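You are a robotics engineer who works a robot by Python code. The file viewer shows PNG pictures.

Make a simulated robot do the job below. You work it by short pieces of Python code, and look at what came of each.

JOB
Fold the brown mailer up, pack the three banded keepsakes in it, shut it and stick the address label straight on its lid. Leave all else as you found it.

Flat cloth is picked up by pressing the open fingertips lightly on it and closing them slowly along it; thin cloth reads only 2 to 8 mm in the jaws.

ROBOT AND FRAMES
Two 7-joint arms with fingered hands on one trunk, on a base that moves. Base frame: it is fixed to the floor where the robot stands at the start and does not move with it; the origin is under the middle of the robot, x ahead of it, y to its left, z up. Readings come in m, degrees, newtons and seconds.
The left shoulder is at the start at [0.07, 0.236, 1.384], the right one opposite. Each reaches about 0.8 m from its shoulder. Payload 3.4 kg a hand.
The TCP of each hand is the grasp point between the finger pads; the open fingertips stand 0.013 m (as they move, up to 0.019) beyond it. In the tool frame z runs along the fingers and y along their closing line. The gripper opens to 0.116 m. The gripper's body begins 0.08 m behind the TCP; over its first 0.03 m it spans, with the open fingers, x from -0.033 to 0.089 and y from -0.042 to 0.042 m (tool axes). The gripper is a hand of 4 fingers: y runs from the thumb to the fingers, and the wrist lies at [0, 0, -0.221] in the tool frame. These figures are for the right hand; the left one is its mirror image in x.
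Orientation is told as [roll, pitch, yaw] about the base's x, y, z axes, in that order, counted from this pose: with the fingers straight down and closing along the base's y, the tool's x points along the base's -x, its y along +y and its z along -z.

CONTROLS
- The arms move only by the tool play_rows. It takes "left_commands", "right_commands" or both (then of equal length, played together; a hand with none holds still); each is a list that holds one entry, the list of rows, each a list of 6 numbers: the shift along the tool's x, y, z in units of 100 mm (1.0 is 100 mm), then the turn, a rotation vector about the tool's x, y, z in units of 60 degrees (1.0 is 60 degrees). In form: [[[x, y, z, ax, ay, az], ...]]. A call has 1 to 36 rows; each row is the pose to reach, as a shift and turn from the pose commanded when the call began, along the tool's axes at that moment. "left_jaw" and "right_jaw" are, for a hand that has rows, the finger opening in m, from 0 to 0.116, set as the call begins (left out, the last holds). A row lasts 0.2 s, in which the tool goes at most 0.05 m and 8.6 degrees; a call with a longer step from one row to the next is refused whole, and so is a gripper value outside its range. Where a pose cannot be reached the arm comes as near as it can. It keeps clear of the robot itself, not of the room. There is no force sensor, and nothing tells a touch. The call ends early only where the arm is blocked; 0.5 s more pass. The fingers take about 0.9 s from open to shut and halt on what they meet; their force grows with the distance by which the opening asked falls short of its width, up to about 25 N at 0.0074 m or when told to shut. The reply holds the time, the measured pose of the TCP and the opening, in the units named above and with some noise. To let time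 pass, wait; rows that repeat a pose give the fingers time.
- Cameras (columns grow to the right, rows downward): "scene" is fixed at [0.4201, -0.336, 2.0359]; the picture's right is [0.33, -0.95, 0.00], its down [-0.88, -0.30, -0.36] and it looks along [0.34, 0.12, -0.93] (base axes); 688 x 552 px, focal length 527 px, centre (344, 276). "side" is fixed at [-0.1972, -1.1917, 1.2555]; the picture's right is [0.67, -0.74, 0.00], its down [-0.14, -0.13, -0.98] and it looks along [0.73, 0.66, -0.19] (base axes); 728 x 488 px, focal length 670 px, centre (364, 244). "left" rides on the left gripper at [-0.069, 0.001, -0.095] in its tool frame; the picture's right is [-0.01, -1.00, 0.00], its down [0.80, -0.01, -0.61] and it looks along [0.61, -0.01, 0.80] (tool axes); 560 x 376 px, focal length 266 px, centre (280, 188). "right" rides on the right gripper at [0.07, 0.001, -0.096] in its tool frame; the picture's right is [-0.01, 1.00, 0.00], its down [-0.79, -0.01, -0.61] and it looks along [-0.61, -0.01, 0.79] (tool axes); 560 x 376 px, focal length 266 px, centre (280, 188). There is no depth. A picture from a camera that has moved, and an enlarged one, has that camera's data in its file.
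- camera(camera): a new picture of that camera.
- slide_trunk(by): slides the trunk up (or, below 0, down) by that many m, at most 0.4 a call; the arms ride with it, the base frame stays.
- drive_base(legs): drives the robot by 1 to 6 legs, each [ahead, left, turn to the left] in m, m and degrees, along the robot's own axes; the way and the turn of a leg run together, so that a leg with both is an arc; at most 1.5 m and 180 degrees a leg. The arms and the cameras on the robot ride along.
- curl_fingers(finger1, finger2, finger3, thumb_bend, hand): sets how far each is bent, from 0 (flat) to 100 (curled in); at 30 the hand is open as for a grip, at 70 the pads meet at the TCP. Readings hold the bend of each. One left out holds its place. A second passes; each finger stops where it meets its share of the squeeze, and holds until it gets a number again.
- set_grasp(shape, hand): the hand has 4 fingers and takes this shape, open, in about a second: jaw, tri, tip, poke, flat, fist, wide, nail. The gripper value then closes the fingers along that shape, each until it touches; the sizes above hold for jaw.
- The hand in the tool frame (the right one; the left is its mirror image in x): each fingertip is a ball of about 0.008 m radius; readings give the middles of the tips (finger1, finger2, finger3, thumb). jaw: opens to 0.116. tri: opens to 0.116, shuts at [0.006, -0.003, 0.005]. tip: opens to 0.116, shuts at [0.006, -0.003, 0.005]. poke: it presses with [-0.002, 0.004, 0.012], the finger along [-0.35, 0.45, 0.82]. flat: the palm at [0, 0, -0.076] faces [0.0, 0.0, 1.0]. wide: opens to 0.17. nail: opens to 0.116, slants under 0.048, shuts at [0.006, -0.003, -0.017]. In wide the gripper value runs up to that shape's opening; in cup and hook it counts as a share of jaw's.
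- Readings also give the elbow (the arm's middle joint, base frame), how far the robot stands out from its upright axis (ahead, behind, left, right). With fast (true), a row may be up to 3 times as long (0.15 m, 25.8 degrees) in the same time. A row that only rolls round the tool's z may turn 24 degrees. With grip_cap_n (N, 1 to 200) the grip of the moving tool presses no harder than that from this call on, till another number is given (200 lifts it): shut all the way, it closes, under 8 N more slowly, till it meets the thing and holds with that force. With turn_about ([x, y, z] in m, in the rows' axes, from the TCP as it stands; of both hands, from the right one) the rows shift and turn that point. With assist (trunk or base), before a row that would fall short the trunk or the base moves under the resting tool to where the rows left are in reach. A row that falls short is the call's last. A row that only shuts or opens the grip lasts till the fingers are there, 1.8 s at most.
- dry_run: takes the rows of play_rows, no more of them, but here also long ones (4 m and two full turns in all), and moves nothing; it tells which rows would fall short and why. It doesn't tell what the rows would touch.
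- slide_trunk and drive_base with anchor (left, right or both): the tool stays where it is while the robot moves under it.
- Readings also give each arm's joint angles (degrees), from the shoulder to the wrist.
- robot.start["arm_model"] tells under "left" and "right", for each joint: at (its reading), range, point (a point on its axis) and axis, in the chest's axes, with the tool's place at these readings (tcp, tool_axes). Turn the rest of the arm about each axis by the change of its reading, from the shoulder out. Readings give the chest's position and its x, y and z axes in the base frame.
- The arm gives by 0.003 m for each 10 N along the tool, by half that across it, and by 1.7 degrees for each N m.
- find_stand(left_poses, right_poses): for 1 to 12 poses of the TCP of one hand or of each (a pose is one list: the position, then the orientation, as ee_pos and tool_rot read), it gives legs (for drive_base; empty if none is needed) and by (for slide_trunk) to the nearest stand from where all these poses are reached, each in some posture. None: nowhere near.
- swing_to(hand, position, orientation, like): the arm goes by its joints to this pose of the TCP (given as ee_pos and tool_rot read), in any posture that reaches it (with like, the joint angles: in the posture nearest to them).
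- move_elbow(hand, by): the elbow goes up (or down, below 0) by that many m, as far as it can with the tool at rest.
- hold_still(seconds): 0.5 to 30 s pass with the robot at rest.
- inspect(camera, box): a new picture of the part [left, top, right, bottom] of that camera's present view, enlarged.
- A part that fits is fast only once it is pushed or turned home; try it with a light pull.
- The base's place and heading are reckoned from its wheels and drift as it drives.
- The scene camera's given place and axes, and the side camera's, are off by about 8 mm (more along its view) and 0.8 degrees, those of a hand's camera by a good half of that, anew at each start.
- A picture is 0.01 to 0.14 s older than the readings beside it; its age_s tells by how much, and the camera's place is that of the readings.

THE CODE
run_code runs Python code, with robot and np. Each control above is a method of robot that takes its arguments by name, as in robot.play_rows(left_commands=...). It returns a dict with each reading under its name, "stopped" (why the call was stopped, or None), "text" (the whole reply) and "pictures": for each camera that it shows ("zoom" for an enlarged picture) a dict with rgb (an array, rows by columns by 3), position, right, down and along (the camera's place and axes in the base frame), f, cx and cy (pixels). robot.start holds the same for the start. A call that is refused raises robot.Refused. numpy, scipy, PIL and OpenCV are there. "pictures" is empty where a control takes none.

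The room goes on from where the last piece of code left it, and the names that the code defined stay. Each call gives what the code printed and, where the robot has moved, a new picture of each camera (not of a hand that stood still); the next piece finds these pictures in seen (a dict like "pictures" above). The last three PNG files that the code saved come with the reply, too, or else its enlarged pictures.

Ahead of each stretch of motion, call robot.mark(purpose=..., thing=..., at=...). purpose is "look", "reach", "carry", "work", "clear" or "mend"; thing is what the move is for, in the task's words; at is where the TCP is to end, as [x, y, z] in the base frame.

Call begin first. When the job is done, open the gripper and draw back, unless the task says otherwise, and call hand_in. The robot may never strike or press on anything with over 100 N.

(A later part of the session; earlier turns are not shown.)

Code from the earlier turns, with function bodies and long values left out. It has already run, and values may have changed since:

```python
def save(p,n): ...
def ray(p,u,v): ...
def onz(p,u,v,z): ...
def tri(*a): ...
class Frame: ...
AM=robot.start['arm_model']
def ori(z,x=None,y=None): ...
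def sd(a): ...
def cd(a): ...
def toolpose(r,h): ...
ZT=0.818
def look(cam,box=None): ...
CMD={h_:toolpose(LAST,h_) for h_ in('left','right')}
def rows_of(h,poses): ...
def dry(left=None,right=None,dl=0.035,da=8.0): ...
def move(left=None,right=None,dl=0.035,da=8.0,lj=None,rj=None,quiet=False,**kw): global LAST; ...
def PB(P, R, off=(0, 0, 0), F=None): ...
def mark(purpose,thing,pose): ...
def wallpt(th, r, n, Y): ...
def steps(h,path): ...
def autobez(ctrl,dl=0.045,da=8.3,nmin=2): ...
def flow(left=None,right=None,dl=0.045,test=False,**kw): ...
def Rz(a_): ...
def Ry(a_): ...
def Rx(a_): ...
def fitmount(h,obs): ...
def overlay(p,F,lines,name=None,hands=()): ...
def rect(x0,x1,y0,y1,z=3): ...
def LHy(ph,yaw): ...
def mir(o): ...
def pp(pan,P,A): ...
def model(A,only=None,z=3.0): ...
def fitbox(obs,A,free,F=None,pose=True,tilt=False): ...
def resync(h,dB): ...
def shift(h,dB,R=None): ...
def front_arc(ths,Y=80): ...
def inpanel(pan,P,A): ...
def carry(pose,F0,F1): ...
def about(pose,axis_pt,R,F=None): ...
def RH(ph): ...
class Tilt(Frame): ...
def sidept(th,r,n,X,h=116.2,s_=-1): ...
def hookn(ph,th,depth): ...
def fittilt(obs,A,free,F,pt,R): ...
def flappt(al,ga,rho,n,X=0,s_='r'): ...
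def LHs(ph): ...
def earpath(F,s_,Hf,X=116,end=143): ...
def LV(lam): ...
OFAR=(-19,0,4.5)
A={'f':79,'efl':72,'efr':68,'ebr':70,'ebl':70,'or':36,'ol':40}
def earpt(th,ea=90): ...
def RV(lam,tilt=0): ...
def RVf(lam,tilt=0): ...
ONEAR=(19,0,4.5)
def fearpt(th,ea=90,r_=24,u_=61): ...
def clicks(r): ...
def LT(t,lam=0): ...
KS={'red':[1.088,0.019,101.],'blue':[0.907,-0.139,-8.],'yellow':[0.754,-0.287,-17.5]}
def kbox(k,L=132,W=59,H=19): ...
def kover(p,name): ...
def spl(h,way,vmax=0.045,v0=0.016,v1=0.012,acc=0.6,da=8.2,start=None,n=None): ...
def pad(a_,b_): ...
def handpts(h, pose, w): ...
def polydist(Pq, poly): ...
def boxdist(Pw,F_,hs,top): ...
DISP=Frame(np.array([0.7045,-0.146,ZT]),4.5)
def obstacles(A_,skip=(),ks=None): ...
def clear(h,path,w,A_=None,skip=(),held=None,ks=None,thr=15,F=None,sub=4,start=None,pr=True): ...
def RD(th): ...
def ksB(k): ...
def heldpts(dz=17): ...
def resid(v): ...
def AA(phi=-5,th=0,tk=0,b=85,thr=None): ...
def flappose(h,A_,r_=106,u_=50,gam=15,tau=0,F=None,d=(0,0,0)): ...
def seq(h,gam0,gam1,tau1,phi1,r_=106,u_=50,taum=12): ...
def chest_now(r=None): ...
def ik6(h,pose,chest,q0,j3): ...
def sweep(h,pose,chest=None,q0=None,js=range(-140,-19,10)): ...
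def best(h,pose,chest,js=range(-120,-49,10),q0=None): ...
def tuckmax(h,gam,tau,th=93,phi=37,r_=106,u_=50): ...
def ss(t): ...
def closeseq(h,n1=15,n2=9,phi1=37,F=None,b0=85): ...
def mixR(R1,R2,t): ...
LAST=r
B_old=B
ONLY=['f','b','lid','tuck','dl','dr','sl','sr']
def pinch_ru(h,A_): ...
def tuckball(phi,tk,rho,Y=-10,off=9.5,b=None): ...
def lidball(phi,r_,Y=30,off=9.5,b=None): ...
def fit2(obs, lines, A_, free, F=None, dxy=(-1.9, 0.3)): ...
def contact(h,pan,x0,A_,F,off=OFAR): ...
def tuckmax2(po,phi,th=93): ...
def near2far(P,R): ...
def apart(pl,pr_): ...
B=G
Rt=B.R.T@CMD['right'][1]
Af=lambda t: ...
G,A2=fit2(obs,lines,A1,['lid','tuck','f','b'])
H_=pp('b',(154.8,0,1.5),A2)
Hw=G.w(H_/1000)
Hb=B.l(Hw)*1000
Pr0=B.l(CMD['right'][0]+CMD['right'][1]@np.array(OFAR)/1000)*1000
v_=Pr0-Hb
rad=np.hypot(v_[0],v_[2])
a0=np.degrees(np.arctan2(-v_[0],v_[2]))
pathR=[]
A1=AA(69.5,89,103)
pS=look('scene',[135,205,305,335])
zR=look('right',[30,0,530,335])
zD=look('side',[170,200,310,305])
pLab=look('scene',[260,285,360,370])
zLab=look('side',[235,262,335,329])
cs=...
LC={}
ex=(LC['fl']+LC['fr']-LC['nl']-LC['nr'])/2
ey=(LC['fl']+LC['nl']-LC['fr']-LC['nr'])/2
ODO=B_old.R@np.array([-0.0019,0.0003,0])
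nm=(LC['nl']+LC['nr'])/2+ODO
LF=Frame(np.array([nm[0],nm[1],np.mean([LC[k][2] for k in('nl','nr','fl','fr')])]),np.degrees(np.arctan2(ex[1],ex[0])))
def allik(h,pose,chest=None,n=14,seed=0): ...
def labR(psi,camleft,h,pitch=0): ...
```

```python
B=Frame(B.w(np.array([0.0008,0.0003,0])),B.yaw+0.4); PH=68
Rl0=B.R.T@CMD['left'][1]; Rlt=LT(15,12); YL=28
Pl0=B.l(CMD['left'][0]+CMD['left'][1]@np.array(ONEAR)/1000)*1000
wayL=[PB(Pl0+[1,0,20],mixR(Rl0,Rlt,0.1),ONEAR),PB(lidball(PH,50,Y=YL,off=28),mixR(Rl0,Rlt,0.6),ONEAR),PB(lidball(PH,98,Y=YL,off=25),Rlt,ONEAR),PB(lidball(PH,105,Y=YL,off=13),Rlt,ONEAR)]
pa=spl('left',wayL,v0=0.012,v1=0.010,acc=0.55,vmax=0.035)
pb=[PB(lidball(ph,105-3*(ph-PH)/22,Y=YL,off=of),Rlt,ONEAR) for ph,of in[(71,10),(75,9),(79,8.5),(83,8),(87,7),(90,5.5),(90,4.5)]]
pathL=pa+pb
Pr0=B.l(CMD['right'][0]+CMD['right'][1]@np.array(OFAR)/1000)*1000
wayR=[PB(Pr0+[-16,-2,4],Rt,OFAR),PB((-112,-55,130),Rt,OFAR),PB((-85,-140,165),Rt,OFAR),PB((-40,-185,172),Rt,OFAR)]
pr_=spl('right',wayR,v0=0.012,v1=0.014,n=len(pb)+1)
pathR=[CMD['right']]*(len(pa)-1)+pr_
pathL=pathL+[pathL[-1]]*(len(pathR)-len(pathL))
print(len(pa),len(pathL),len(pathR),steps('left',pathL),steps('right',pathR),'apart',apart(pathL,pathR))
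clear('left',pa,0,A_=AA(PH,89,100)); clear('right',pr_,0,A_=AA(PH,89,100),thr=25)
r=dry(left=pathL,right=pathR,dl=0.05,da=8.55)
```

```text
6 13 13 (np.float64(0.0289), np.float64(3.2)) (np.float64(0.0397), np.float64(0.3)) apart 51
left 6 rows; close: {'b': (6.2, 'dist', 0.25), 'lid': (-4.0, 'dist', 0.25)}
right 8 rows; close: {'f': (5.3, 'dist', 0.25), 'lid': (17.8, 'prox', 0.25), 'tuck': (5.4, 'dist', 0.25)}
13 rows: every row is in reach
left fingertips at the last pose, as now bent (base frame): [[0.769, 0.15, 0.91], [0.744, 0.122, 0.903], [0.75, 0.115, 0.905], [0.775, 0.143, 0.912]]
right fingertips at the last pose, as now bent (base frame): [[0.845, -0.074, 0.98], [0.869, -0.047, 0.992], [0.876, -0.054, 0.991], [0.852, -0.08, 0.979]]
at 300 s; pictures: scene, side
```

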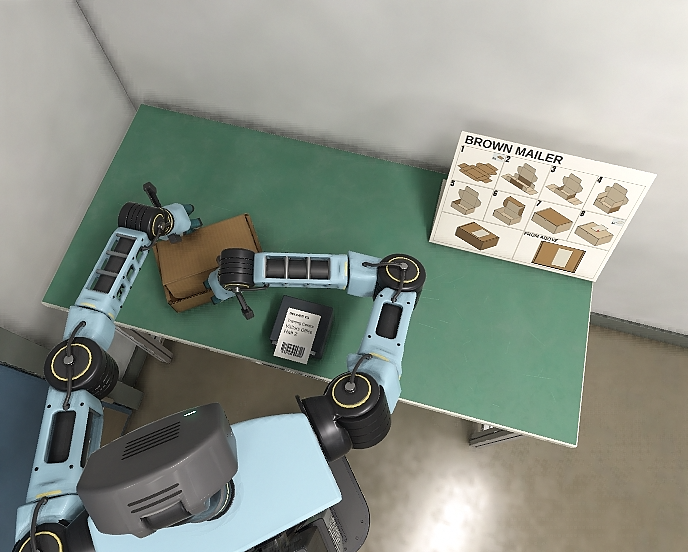

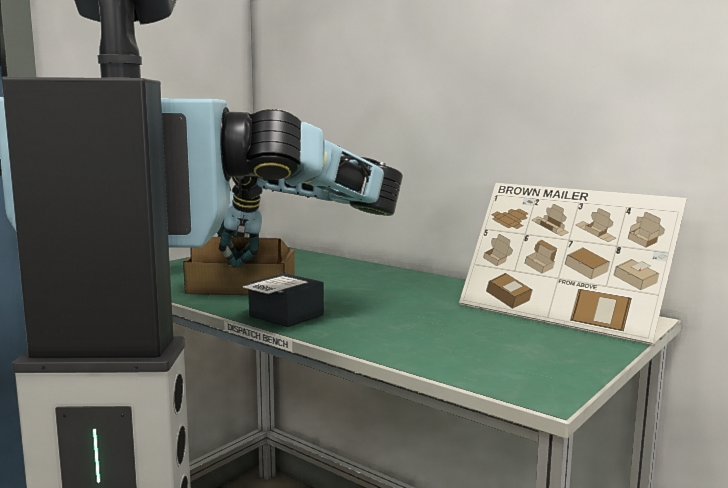

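```python
mark('work','lid of the mailer',pathL[-1])
r=move(left=pathL,right=pathR,dl=0.05,da=8.55)
print(r['left_fingertips'])
A1=AA(90,89,86)
pS=look('scene',[135,205,305,335]); overlay(pS,B,model(A1,only=['f','lid','sl','sr']),'s1.png')
zD=look('side',[170,200,310,305]); save(zD,'s2.png')
```

```text
t 303.6 stopped None
left B [-6.9 28.7 97.2] err(B) [ 1.2 -1.5  4.6] aerr [-0.3  0.2 -0.2] open 0.0 q [85, 5, -96, 64, -93, 63, -33] elb [0.3884, 0.1938, 1.1675]
right B [ -61.  -189.6  171.3] err(B) [-1.9 -1.1  0.9] aerr [ 0.3 -0.1  0.2] open 0.0 q [61, 72, -57, 112, -97, 77, 122] elb [0.771, -0.4403, 1.1576]
[[-0.0192, 0.0064, 0.0043], [0.019, 0.0026, 0.003], [0.0194, -0.0057, 0.0038], [-0.0186, -0.002, 0.004]]
at 304 s; pictures: scene, right, left, side, s1.png, s2.png
```

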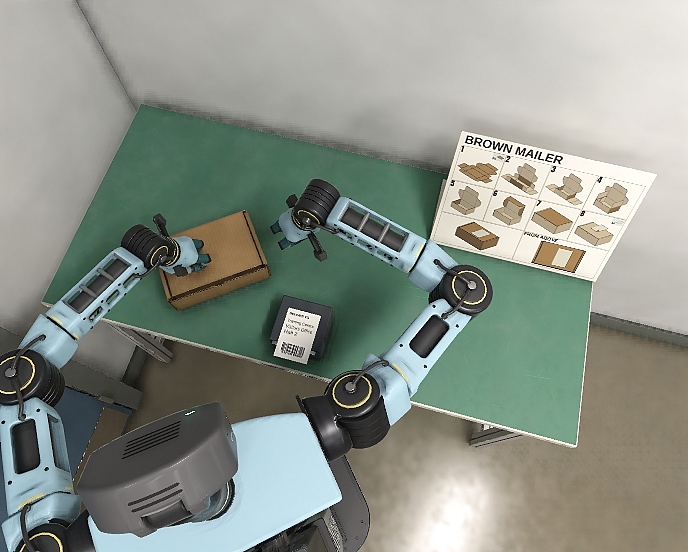

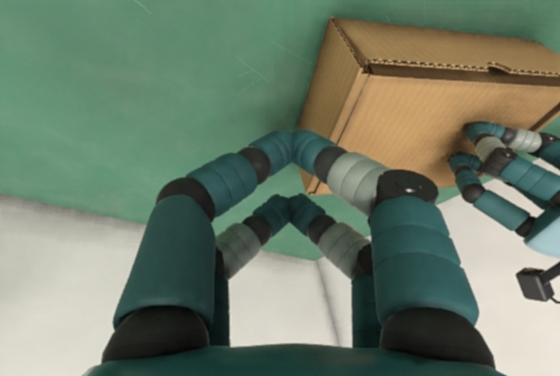

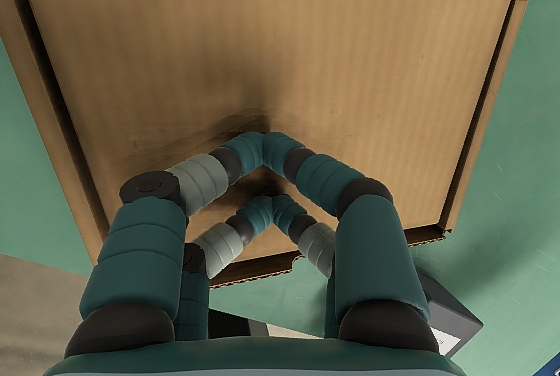

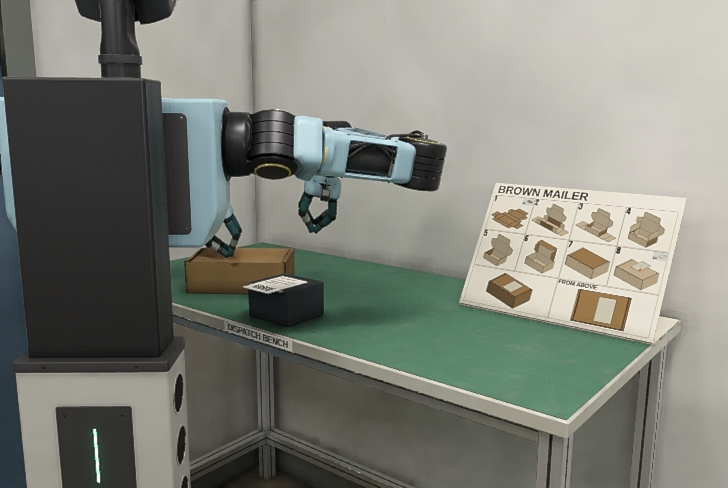

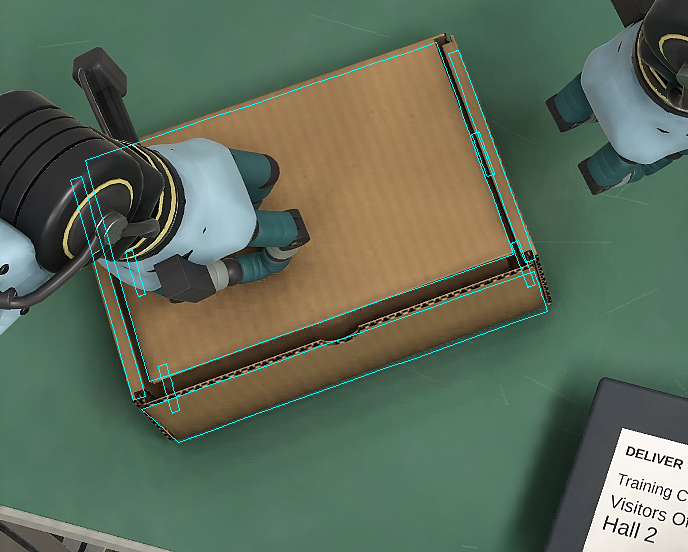

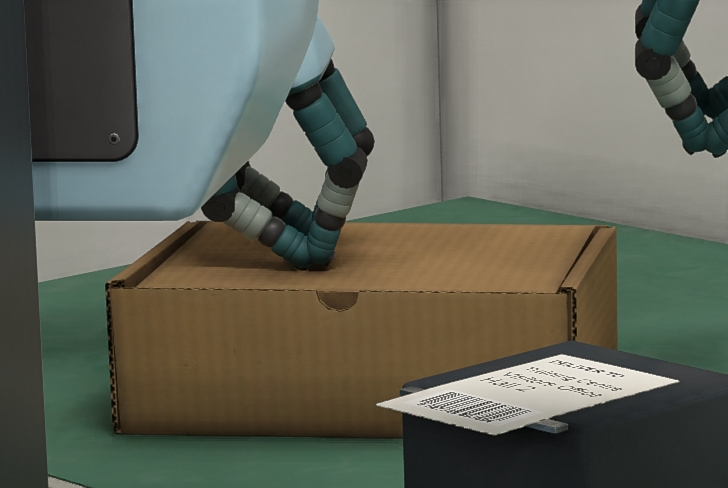

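```python
A.update(lid=90,tuck=86,dl=89,dr=89,b=88)
DISP=Frame(DISP.o+ODO,DISP.yaw); KS_in=dict(KS); KS={}
LW,LL=76.5,114.7
def labpoly(F_): return [(0,-LW/2,0),(LL,-LW/2,0),(LL,LW/2,0),(0,LW/2,0),(0,-LW/2,0)]
PSI=-60; Rp=labR(PSI,True,'left'); PIN=np.array([12.5,0,0])
pick=PB(PIN,Rp,OFAR,LF); pre=PB(PIN-Rp[:,2]*62,Rp,OFAR,LF)
print(np.round(B.l(pick[0])*1000),np.round(B.l(pre[0])*1000))
Rl0=B.R.T@CMD['left'][1]; Rl1=B.R.T@pre[1]; P1=B.l(pre[0])*1000; Pl0=B.l(CMD['left'][0])*1000
wayL=[PB(Pl0+[-3,0,24],mixR(Rl0,Rl1,0.04)),PB((-70,25,140),mixR(Rl0,Rl1,0.28)),PB((-165,10,128),mixR(Rl0,Rl1,0.62)),PB((-250,-12,92),mixR(Rl0,Rl1,0.93)),pre]
pathL=spl('left',wayL,v0=0.014,v1=0.012,vmax=0.042)
clear('left',pathL,30,thr=30); clear('left',[pick],30,start=pre,thr=30)
S,rad,N=handpts('left',pick,30); Sl=(S-LF.o)@LF.R*1000
print('bar',(polydist(Sl,[(24.3,-50,-1.5),(32,-50,-1.5),(32,50,-1.5),(24.3,50,-1.5)])-1.5-rad).min())
SLP=25
def labpose(F_,slope,h_=0,x0=None):
    # label frame F_ (origin near-edge middle, flat); tipped about its far edge, raised h_
    R_=Ry(slope); c_=np.array([LL,0,h_]); return PB(c_+R_@(PIN-[LL,0,0]),R_@Rp,OFAR,F_)
LT_=Frame(B.w(np.array([4-LL/2,0,81.5])/1000),B.yaw)
seqL=[pick,labpose(LF,8),labpose(LF,16),labpose(LF,22,10),labpose(LF,SLP,45),labpose(LT_,SLP,40),labpose(LT_,SLP,0)]
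r=robot.dry_run(left_commands=[rows_of('left',pathL+seqL)]); print(r['text'])
clear('left',[seqL[-1]],0,start=seqL[-1],thr=25)
for po in (pathL[5],pathL[9],pre,pick,seqL[3],seqL[4],seqL[-1]): print([(x_[0],x_[1].tolist(),x_[2].tolist()) for x_ in allik('left',po) if -95<=x_[1][2]<=-65 and x_[1][5]>0])
```

```text
[-313.  -96.   76.] [-307.  -34.   76.]
left 13 rows; close: {'f': (29.6, 'dist', 3.5), 'lid': (-9.1, 'dist', 0.25), 'tuck': (23.2, 'dist', 2.75), 'dl': (26.5, 'prox', 0.25), 'table': (18.0, 'prox', 13.0)}
left 1 rows; close: {'disp': (12.7, 'dist', 1.0), 'table': (18.0, 'prox', 1.0)}
bar 14.525293066546663
every row is in reach
left fingertips at the last pose, as now bent (base frame): [[0.757, 0.093, 0.938], [0.748, 0.06, 0.955], [0.751, 0.063, 0.963], [0.76, 0.096, 0.947]]
left 1 rows; close: {'f': (11.7, 'prox', 1.0), 'lid': (-0.7, 'prox', 1.0), 'tuck': (0.1, 'prox', 1.0)}
[(43, [74, 34, -90, 101, -74, 37, -46], [0.26, 0.26, 1.13]), (43, [57, 32, -70, 101, -88, 50, -43], [0.25, 0.24, 1.07])]
[(41, [50, 39, -90, 103, -25, 29, -110], [0.21, 0.23, 1.05]), (41, [33, 36, -70, 103, -51, 37, -92], [0.19, 0.2, 1.0])]
[(41, [38, 36, -90, 103, -17, 30, -127], [0.2, 0.2, 1.01]), (41, [20, 33, -70, 103, -45, 37, -107], [0.17, 0.16, 0.97])]
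[(46, [36, 25, -90, 98, -21, 25, -124], [0.24, 0.17, 0.99]), (45, [19, 22, -70, 98, -56, 34, -100], [0.2, 0.12, 0.95])]
[(32, [49, 26, -90, 112, -67, 18, -47], [0.26, 0.21, 1.03]), (32, [28, 23, -70, 112, -88, 35, -38], [0.23, 0.15, 0.97])]
[(28, [56, 27, -90, 116, -77, 18, -26], [0.27, 0.22, 1.05]), (28, [34, 23, -70, 116, -93, 36, -23], [0.24, 0.17, 0.98])]
[(51, [62, 30, -90, 93, -5, 2, -89], [0.27, 0.24, 1.08]), (51, [46, 28, -70, 93, -90, 13, -18], [0.25, 0.21, 1.03])]
at 304 s; pictures: scene, side
```

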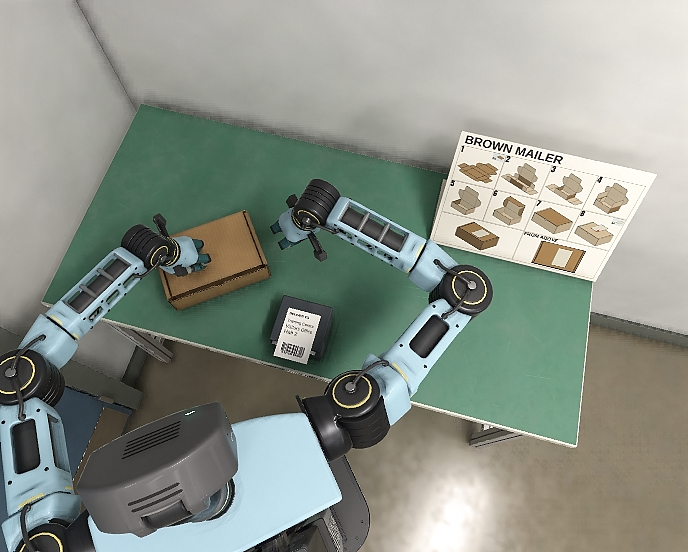

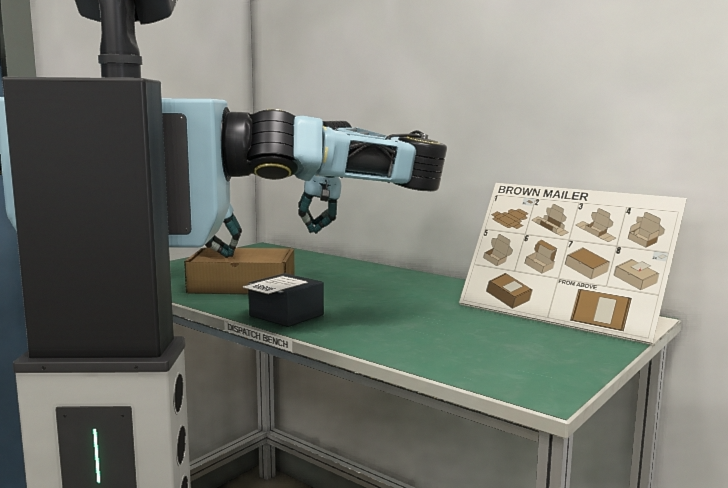

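```python
PSI=-75; Rp=labR(PSI,True,'left'); SLP=28
pick=PB(PIN,Rp,OFAR,LF); pre=PB(PIN-Rp[:,2]*62,Rp,OFAR,LF); Rl1=B.R.T@pre[1]
for po in (pre,pick,labpose(LF,SLP,45),labpose(LT_,SLP,0)): print([(x_[0],x_[1].tolist()) for x_ in allik('left',po) if -95<=x_[1][2]<=-65 and x_[1][5]>0])
clear('left',[labpose(LT_,SLP,0)],0,start=labpose(LT_,SLP,0),thr=25); clear('left',[pick],30,start=pre,thr=30)
pa=spl('left',[PB(Pl0+[-2,0,20],mixR(Rl0,Rl1,0.03)),PB(Pl0+[-30,0,42],mixR(Rl0,Rl1,0.14))],v0=0.014,v1=0.02)
mark('clear','lid of the mailer',pa[-1])
r=move(left=pa,dl=0.05,da=8.55)
zD=look('side',[170,225,310,305]); save(zD,'s2.png')
zR=look('right',[290,0,560,200]); save(zR,'r1.png')
```

```text
[(50, [45, 27, -90, 88, -23, 51, -116]), (48, [30, 25, -70, 88, -45, 58, -104])]
[(42, [43, 19, -90, 86, -27, 44, -114]), (39, [27, 16, -70, 86, -53, 53, -100])]
[(42, [60, 22, -90, 102, -35, 35, -61]), (42, [40, 19, -70, 102, -63, 48, -45])]
[(50, [63, 27, -90, 78, -5, 28, -85]), (48, [50, 25, -70, 78, -38, 32, -65])]
left 1 rows; close: {'f': (20.0, 'prox', 0.25), 'lid': (1.9, 'prox', 0.25), 'tuck': (7.0, 'prox', 1.0), 'dl': (14.5, 'palm', 0.25), 'ol': (20.4, 'palm', 0.25), 'sl': (20.0, 'palm', 0.25), 'il': (20.0, 'palm', 0.25)}
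left 1 rows; close: {'disp': (12.7, 'dist', 1.0), 'table': (18.0, 'prox', 1.0)}
t 304.8 stopped None
left B [-38.6  28.1 134.9] err(B) [-0.6 -2.1  0.3] aerr [-0.1 -0.1  0.1] open 0.0 q [85, 16, -90, 77, -87, 61, -35] elb [0.3503, 0.2242, 1.171]
right B [ -57.9 -189.8  171. ] err(B) [ 1.3 -1.3  0.6] aerr [ 0.3 -0.1  0. ] open 0.0 q [61, 72, -57, 112, -97, 77, 122] elb [0.771, -0.4403, 1.1576]
at 305 s; pictures: scene, left, side, s2.png, r1.png
```

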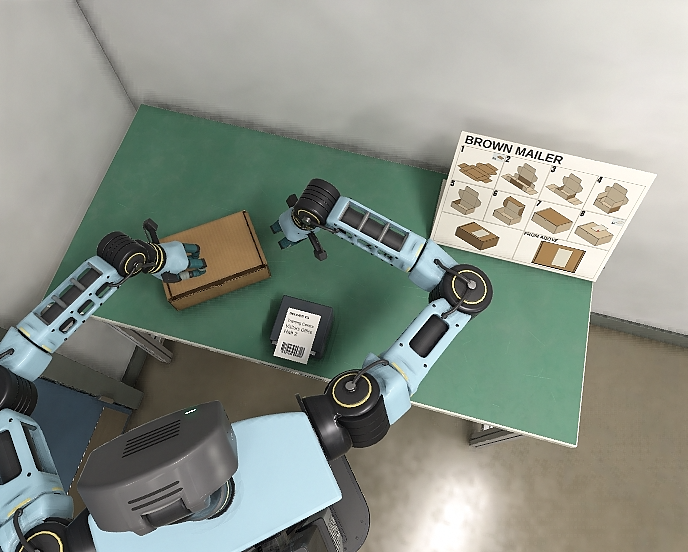

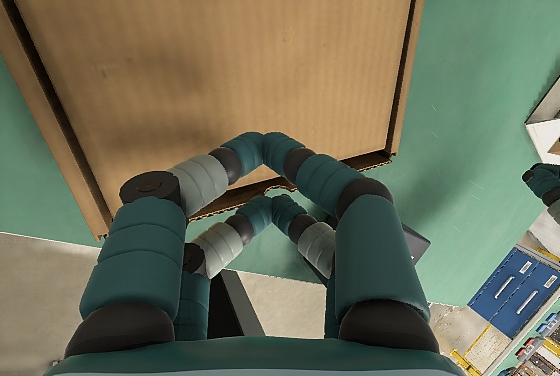

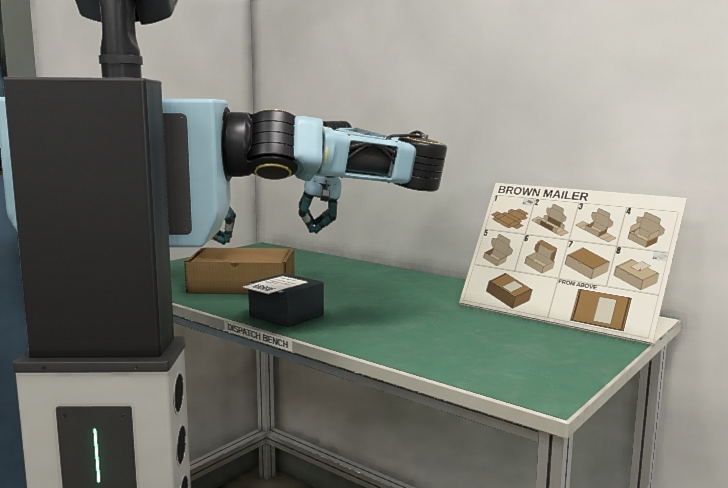

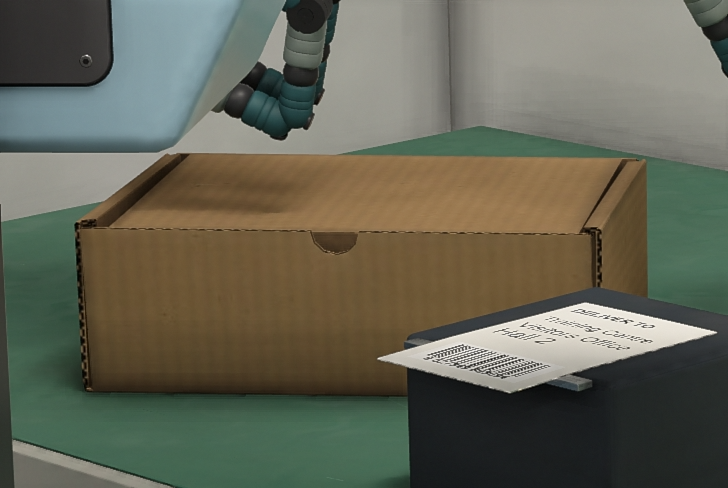

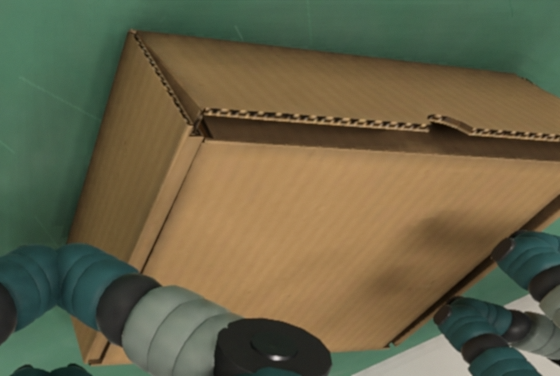

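```python
Rl0=B.R.T@CMD['left'][1]; P1=B.l(pre[0])*1000
wayL=[PB((-95,24,142),mixR(Rl0,Rl1,0.22)),PB((-175,12,126),mixR(Rl0,Rl1,0.58)),PB(P1+[40,18,14],mixR(Rl0,Rl1,0.93)),pre]
pathL=spl('left',wayL,v0=0.02,v1=0.012,vmax=0.042)
res=clear('left',pathL,28,thr=30); assert all(v[0]>15 for v in res.values())
r=dry(left=pathL+[pick],dl=0.05,da=8.55); assert 'every row' in r['text']
mark('reach','address label',pre)
r=move(left=pathL,dl=0.05,da=8.55,lj=0.028)
pL=look('left'); overlay(pL,LF,[labpoly(LF)],'l1.png')
pS=look('scene',[140,195,300,325]); save(pS,'s0.png')
```

```text
left 11 rows; close: {'lid': (24.5, 'dist', 0.25), 'tuck': (25.3, 'dist', 0.5), 'disp': (25.3, 'dist', 10.0), 'table': (18.5, 'prox', 11.0)}
13 rows: every row is in reach
left fingertips at the last pose, as now bent (base frame): [[0.626, -0.154, 0.889], [0.591, -0.167, 0.892], [0.591, -0.167, 0.901], [0.626, -0.154, 0.898]]
t 307.8 stopped None
left B [-287.2  -34.    76.2] err(B) [ 1.3 -0.7  0.5] aerr [-0.2 -0.   0.1] open 0.027 q [30, 25, -70, 89, -45, 57, -104] elb [0.2226, 0.1643, 0.9759]
right B [ -58.  -189.4  171. ] err(B) [ 1.1 -0.9  0.6] aerr [ 0.1 -0.1 -0. ] open 0.0 q [61, 72, -57, 112, -97, 77, 122] elb [0.7767, -0.4373, 1.1567]
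at 308 s; pictures: scene, left, side, l1.png, s0.png
```

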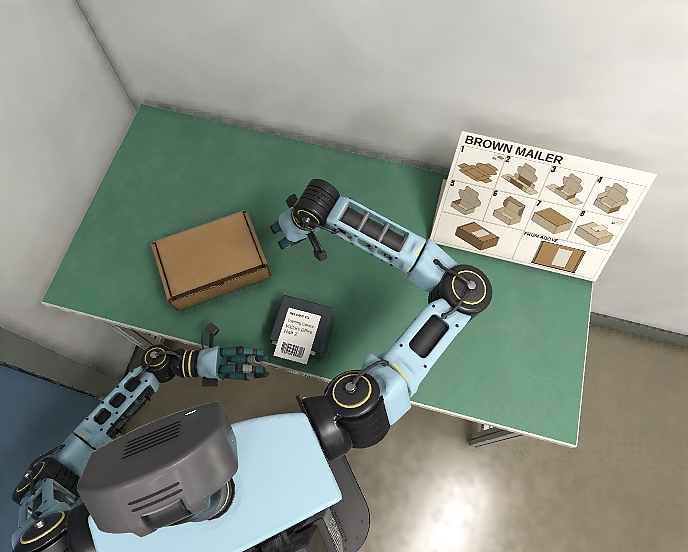

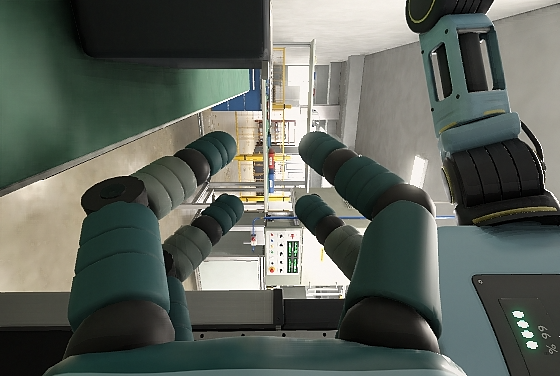

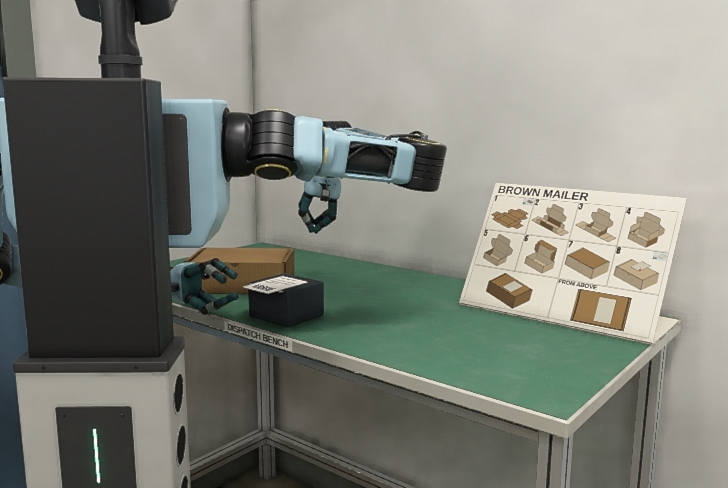

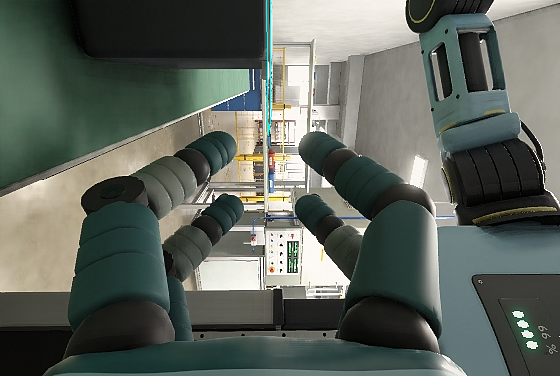

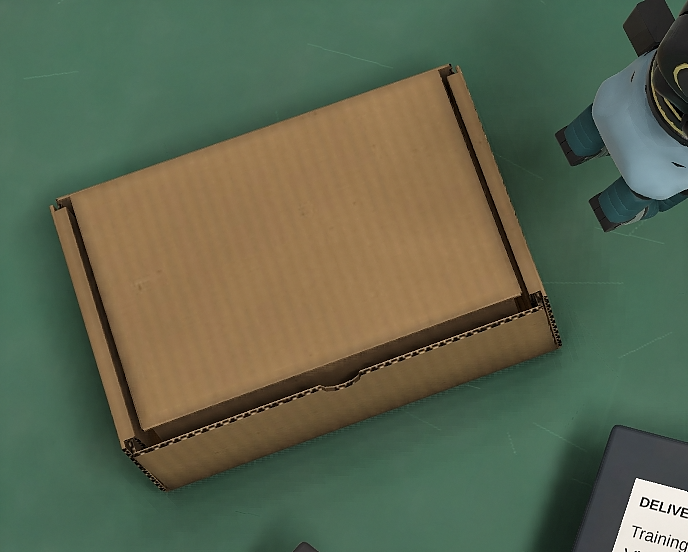

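```python
lc={k:onz(pS,*uv,ZT+z_) for k,(uv,z_) in {'bl':((71,197),0.0805),'br':((440,70),0.0805),'fr':((521,296),0.079),'fl':((142,431),0.079)}.items()}
ex=(lc['bl']+lc['br']-lc['fl']-lc['fr'])/2; ey=(lc['bl']+lc['fl']-lc['br']-lc['fr'])/2; cen=sum(lc.values())/4
print(cen,np.linalg.norm(ex),np.linalg.norm(ey),np.degrees(np.arctan2(ex[1],ex[0])),np.degrees(np.arctan2(ey[1],ey[0]))-90,B.yaw,B.l(cen+ODO)*1000)
mark('reach','address label',pick)
r=move(left=spl('left',[pick],v0=0.018,v1=0.008),dl=0.05,da=8.55)
print(np.round(LF.l(toolpose(r,'left')[0]+toolpose(r,'left')[1]@np.array(OFAR)/1000)*1000,1))
r=move(left=[pick],lj=0.0,grip_cap_n=200)
print(r['left_fingertips'])
pLab=look('scene',[225,285,350,385]); overlay(pLab,LF,[labpoly(LF)],'lab.png'); zLab=look('side',[205,250,335,337]); save(zLab,'lab2.png')
```

```text
[0.7897 0.1214 0.8977] 0.14983514042995813 0.21614891991525526 40.730734619761996 41.09582166269112 40.61860291035469 [ 6.4625  0.1771 79.75  ]
t 309.7 stopped None
left B [-311.1  -92.9   77.4] err(B) [-0.1 -1.8  1.7] aerr [-0.2 -0.   0.1] open 0.027 q [29, 18, -74, 88, -49, 50, -102] elb [0.2466, 0.145, 0.962]
right B [ -58.  -189.5  171. ] err(B) [ 1.1 -1.   0.6] aerr [ 0.1 -0.1 -0. ] open 0.0 q [61, 72, -57, 112, -97, 77, 122] elb [0.7767, -0.4373, 1.1567]
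[13.5 -1.4  1.7]
t 311.3 stopped None
left B [-312.3  -93.5   77.5] err(B) [-1.3 -2.4  1.8] aerr [-0.2 -0.   0.1] open 0.0 q [29, 18, -74, 88, -49, 50, -102] elb [0.2491, 0.1405, 0.9662]
right B [ -58.3 -190.   171. ] err(B) [ 0.9 -1.5  0.6] aerr [ 0.2 -0.1  0. ] open 0.0 q [61, 72, -57, 112, -97, 77, 122] elb [0.7767, -0.4373, 1.1567]
[[-0.0189, 0.0057, 0.0039], [0.0188, 0.0034, 0.0041], [0.0184, -0.0049, 0.0032], [-0.0192, -0.0038, 0.0046]]
at 311 s; pictures: scene, left, side, lab.png, lab2.png
```

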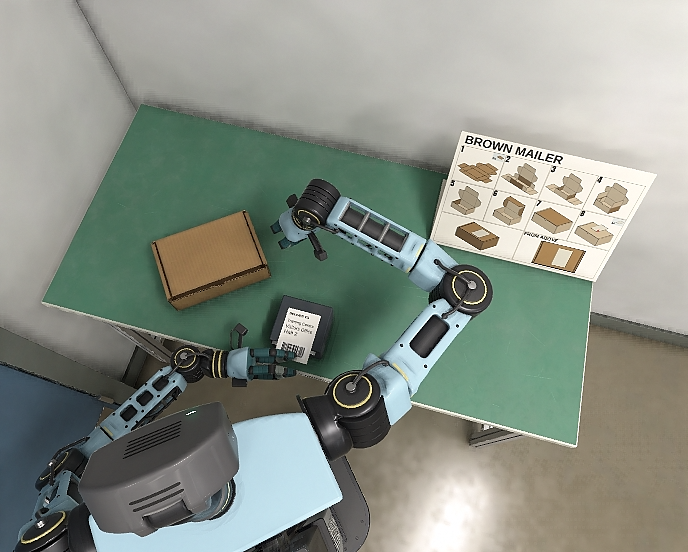

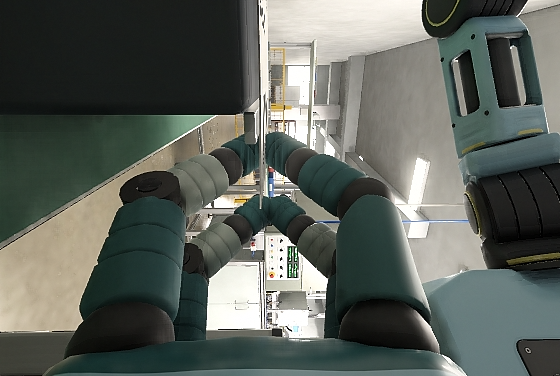

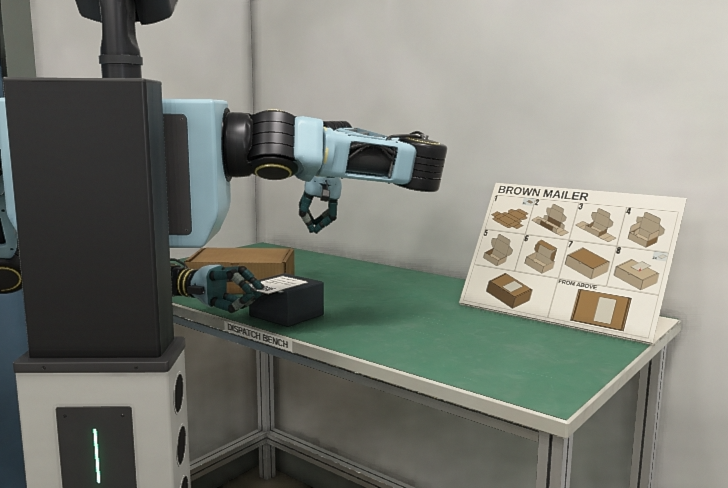

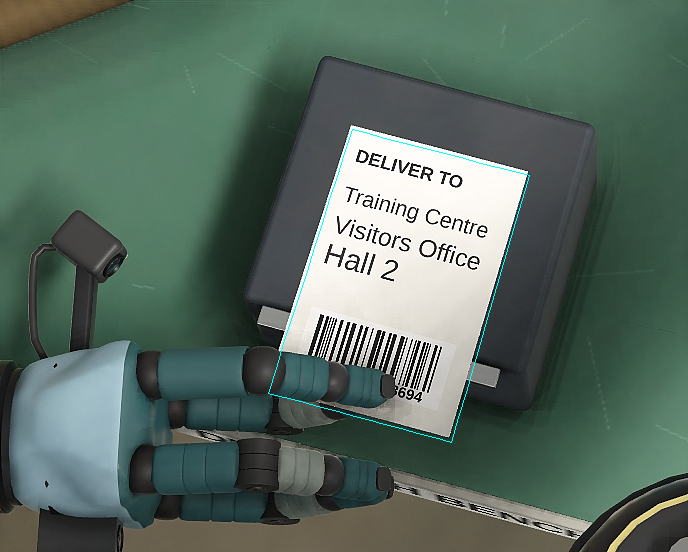

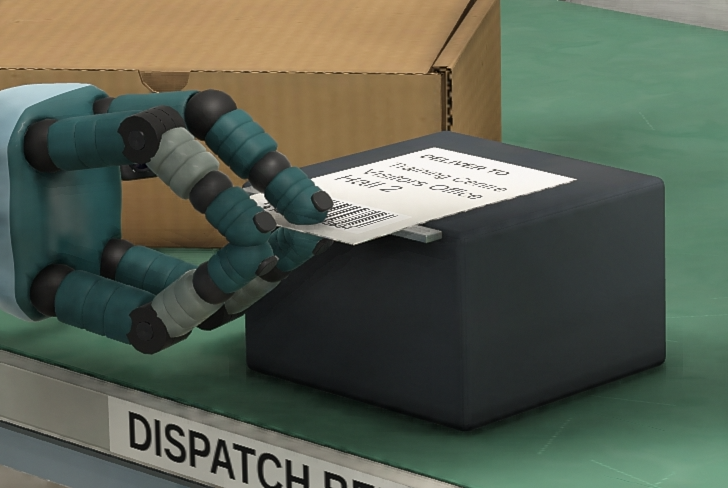

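```python
pathL=[labpose(LF,s_,h_) for s_,h_ in[(2.5,0.5),(6,1),(10,2),(14,3),(18,6),(22,12),(25,22),(27,34)]]
print(steps('left',pathL)); r=dry(left=pathL,dl=0.05,da=8.55); assert 'every row' in r['text']
mark('work','address label',pathL[-1])
r=move(left=pathL,dl=0.05,da=8.55)
print(r['left_fingertips'])
pLab=look('scene',[225,275,350,375]); save(pLab,'lab.png'); zLab=look('side',[205,230,335,317]); save(zLab,'lab2.png')
```

```text
(np.float64(0.016), np.float64(4.0))
8 rows: every row is in reach
left fingertips at the last pose, as now bent (base frame): [[0.634, -0.153, 0.971], [0.603, -0.166, 0.989], [0.607, -0.165, 0.997], [0.639, -0.153, 0.979]]
t 313.5 stopped None
left B [-300.4  -99.4  166. ] err(B) [-0.  -0.5  1. ] aerr [-0.2 -0.2 -0.3] open 0.0 q [50, 22, -82, 102, -48, 40, -56] elb [0.2851, 0.2006, 1.0316]
right B [ -58.  -189.5  171. ] err(B) [ 1.1 -1.   0.6] aerr [ 0.2 -0.2  0. ] open 0.0 q [61, 72, -57, 112, -97, 77, 122] elb [0.7748, -0.4387, 1.1566]
[[-0.0189, 0.0057, 0.0039], [0.0188, 0.0034, 0.0041], [0.0184, -0.0049, 0.0032], [-0.0192, -0.0038, 0.0046]]
at 314 s; pictures: scene, left, side, lab.png, lab2.png
```

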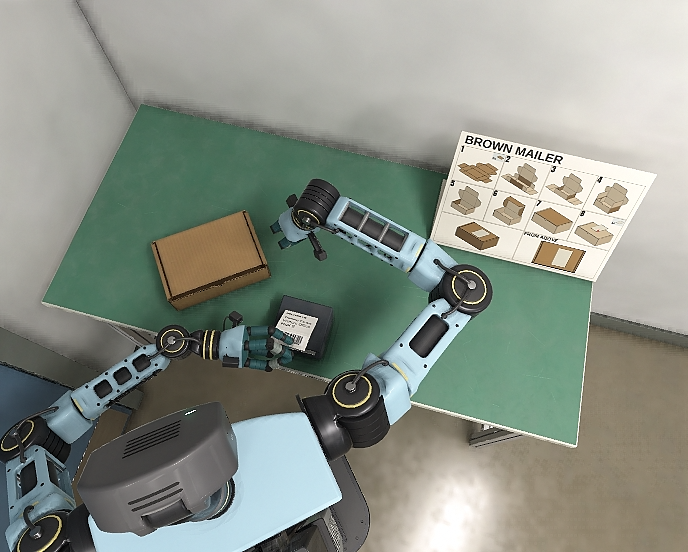

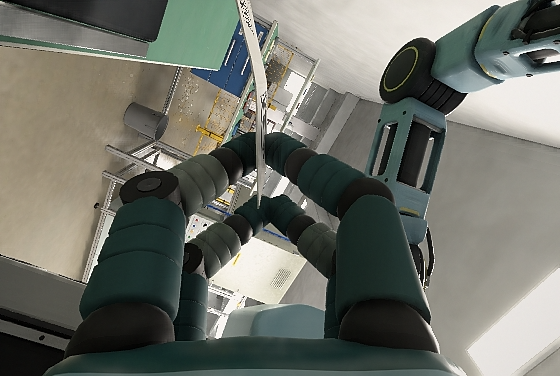

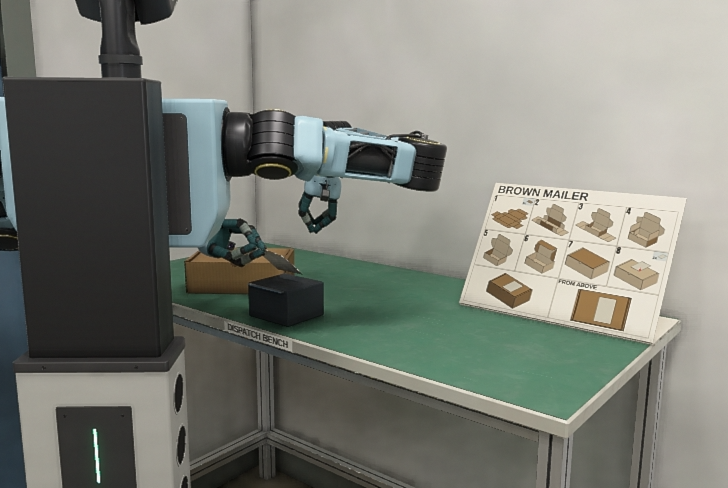

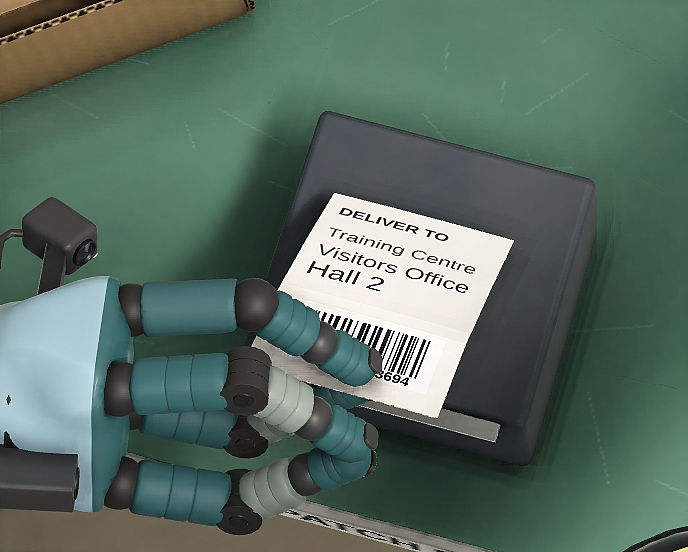

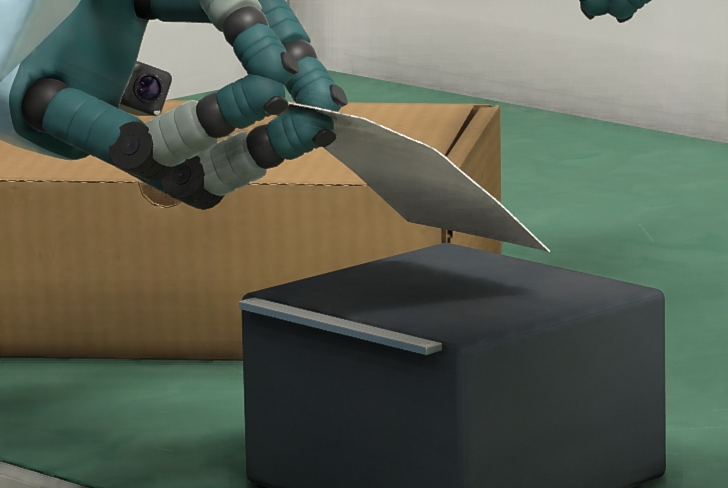

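```python
pts={}
for k,(a_,b_) in {'fl':((333,193),(408,220)),'fr':((515,240),(550,252))}.items():
    X_,e_=tri((pLab,*a_),(zLab,*b_)); pts[k]=X_+ODO; print(k,np.round(LF.l(X_+ODO)*1000,1),e_)
# right edge: points seen in the side view, put on the plane of that edge
yr=LF.l(pts['fr'])[1]
for uv in[(550,252),(495,201),(440,151),(400,133),(360,117),(335,112),(292,103)]:
    o_,d_=ray(zLab,*uv); o_=LF.l(o_+ODO); d_=LF.R.T@d_; print(uv,np.round((o_+d_*(yr-o_[1])/d_[1])*1000,1))
po=toolpose(LAST,'left'); print('pinch',np.round(LF.l(po[0]+po[1]@np.array(OFAR)/1000)*1000,1))
e_=LF.R.T@(pts['fl']-pts['fr']); print('edge',np.round(e_*1000,1),np.degrees(np.arctan2(-e_[0],e_[1])))
o_,d_=ray(pLab,439,418); o_=LF.l(o_+ODO); d_=LF.R.T@d_
for z_ in(0.084,0.088,0.092): print('near right',np.round((o_+d_*(z_-o_[2])/d_[2])*1000,1))
```

```text
fl [102.8  40.2  18.2] [0.0005, 0.0005]
fr [102.5 -36.6  17.9] [0.0001, 0.0001]
(550, 252) [102.3 -36.6  17.9]
(495, 201) [ 73.5 -36.6  42.7]
(440, 151) [ 45.8 -36.6  66.3]
(400, 133) [ 26.  -36.6  76.2]
(360, 117) [  6.8 -36.6  85.2]
(335, 112) [ -5.  -36.6  88.9]
(292, 103) [-25.  -36.6  95.3]
pinch [23.9 -0.5 81.5]
edge [ 0.3 76.7  0.4] -0.21585005560348872
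near right [  9.9 -35.9  84. ]
near right [  9.  -36.4  88. ]
near right [  8.2 -36.9  92. ]
at 314 s; pictures: none, as the robot has not moved
```

```python
LID=Frame(np.array([cen[0]+ODO[0],cen[1]+ODO[1],ZT+0.0807]),40.9)
Ecur=LF.l((pts['fl']+pts['fr'])/2)*1000; Pc=LF.l(CMD['left'][0]+CMD['left'][1]@np.array(OFAR)/1000)*1000; dE=Ecur-Pc; print('edge from commanded pinch',dE)
Rs=LF.R.T@CMD['left'][1]
Et=np.array([LL/2,0,0]); hov=PB(Et-dE+[0,0,9],Rz(0.2)@Rs,OFAR,LID)
Rl0=B.R.T@CMD['left'][1]; Rl1=B.R.T@hov[1]; Pl0=B.l(CMD['left'][0])*1000; P1=B.l(hov[0])*1000; print(Pl0,P1)
wayL=[PB(Pl0+[25,22,14],mixR(Rl0,Rl1,0.14)),PB((-185,-22,188),mixR(Rl0,Rl1,0.58)),PB(P1+[-40,-1,20],mixR(Rl0,Rl1,0.96)),hov]
pathL=spl('left',wayL,v0=0.010,v1=0.006,acc=0.35,vmax=0.036,da=5)
HL=np.array([CMD['left'][1].T@(p_-CMD['left'][0])*1000 for p_ in [pts['fl'],pts['fr'],(pts['fl']+pts['fr'])/2,LF.w(np.array([0.046,-0.0366,0.066])),LF.w(np.array([0.046,0.04,0.066]))]])
res=clear('left',pathL,0,held=HL,thr=30)
S2,r2,_=handpts('right',CMD['right'],0); print('label to right hand',min((np.linalg.norm((q_[0]+HL@q_[1].T/1000)[:,None]-S2[None],axis=2)*1000-r2[None]).min() for q_ in pathL),apart(pathL,[CMD['right']]*len(pathL)))
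r=dry(left=pathL,dl=0.05,da=8.55); assert 'every row' in r['text'] and all(v[0]>7 for v in res.values())
mark('carry','address label',hov)
r=move(left=pathL,dl=0.05,da=8.55)
TGT=[[(x_-LL/2,y_,0) for x_,y_,_ in labpoly(LF)],[(-75,-108.3,-1.5),(75,-108.3,0),(75,108.3,0),(-75,108.3,-1.5),(-75,-108.3,-1.5)]]
pS=look('scene',[145,200,285,315]); overlay(pS,LID,TGT,'s1.png'); zD=look('side',[180,205,310,292]); overlay(zD,LID,TGT,'s2.png'); zR=look('right',[330,0,560,250]); overlay(zR,LID,TGT,'r1.png')
```

```text
edge from commanded pinch [ 78.99     1.7996 -62.3464]
[-300.3415  -98.9542  164.9769] [-32.553   -2.4457 160.9071]
left 14 rows; close: {'b': (16.3, 'held', 14.0), 'lid': (7.5, 'held', 14.0), 'tuck': (29.7, 'held', 7.0), 'disp': (18.9, 'held', 0.25)}
label to right hand 100.34255193523232 126
14 rows: every row is in reach
left fingertips at the last pose, as now bent (base frame): [[0.771, 0.102, 0.966], [0.753, 0.074, 0.984], [0.756, 0.077, 0.992], [0.774, 0.105, 0.975]]
t 317.1 stopped None
left B [-34.1  -2.6 163.8] err(B) [-1.5 -0.1  2.9] aerr [-0.4  0.2  0.1] open 0.0 q [50, 24, -66, 79, -44, 32, -58] elb [0.2762, 0.2096, 1.0388]
right B [ -58.  -189.5  171. ] err(B) [ 1.1 -1.   0.6] aerr [ 0.2 -0.2  0. ] open 0.0 q [61, 72, -57, 112, -97, 77, 122] elb [0.7753, -0.4411, 1.157]
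at 317 s; pictures: scene, left, side, s1.png, s2.png, r1.png
```

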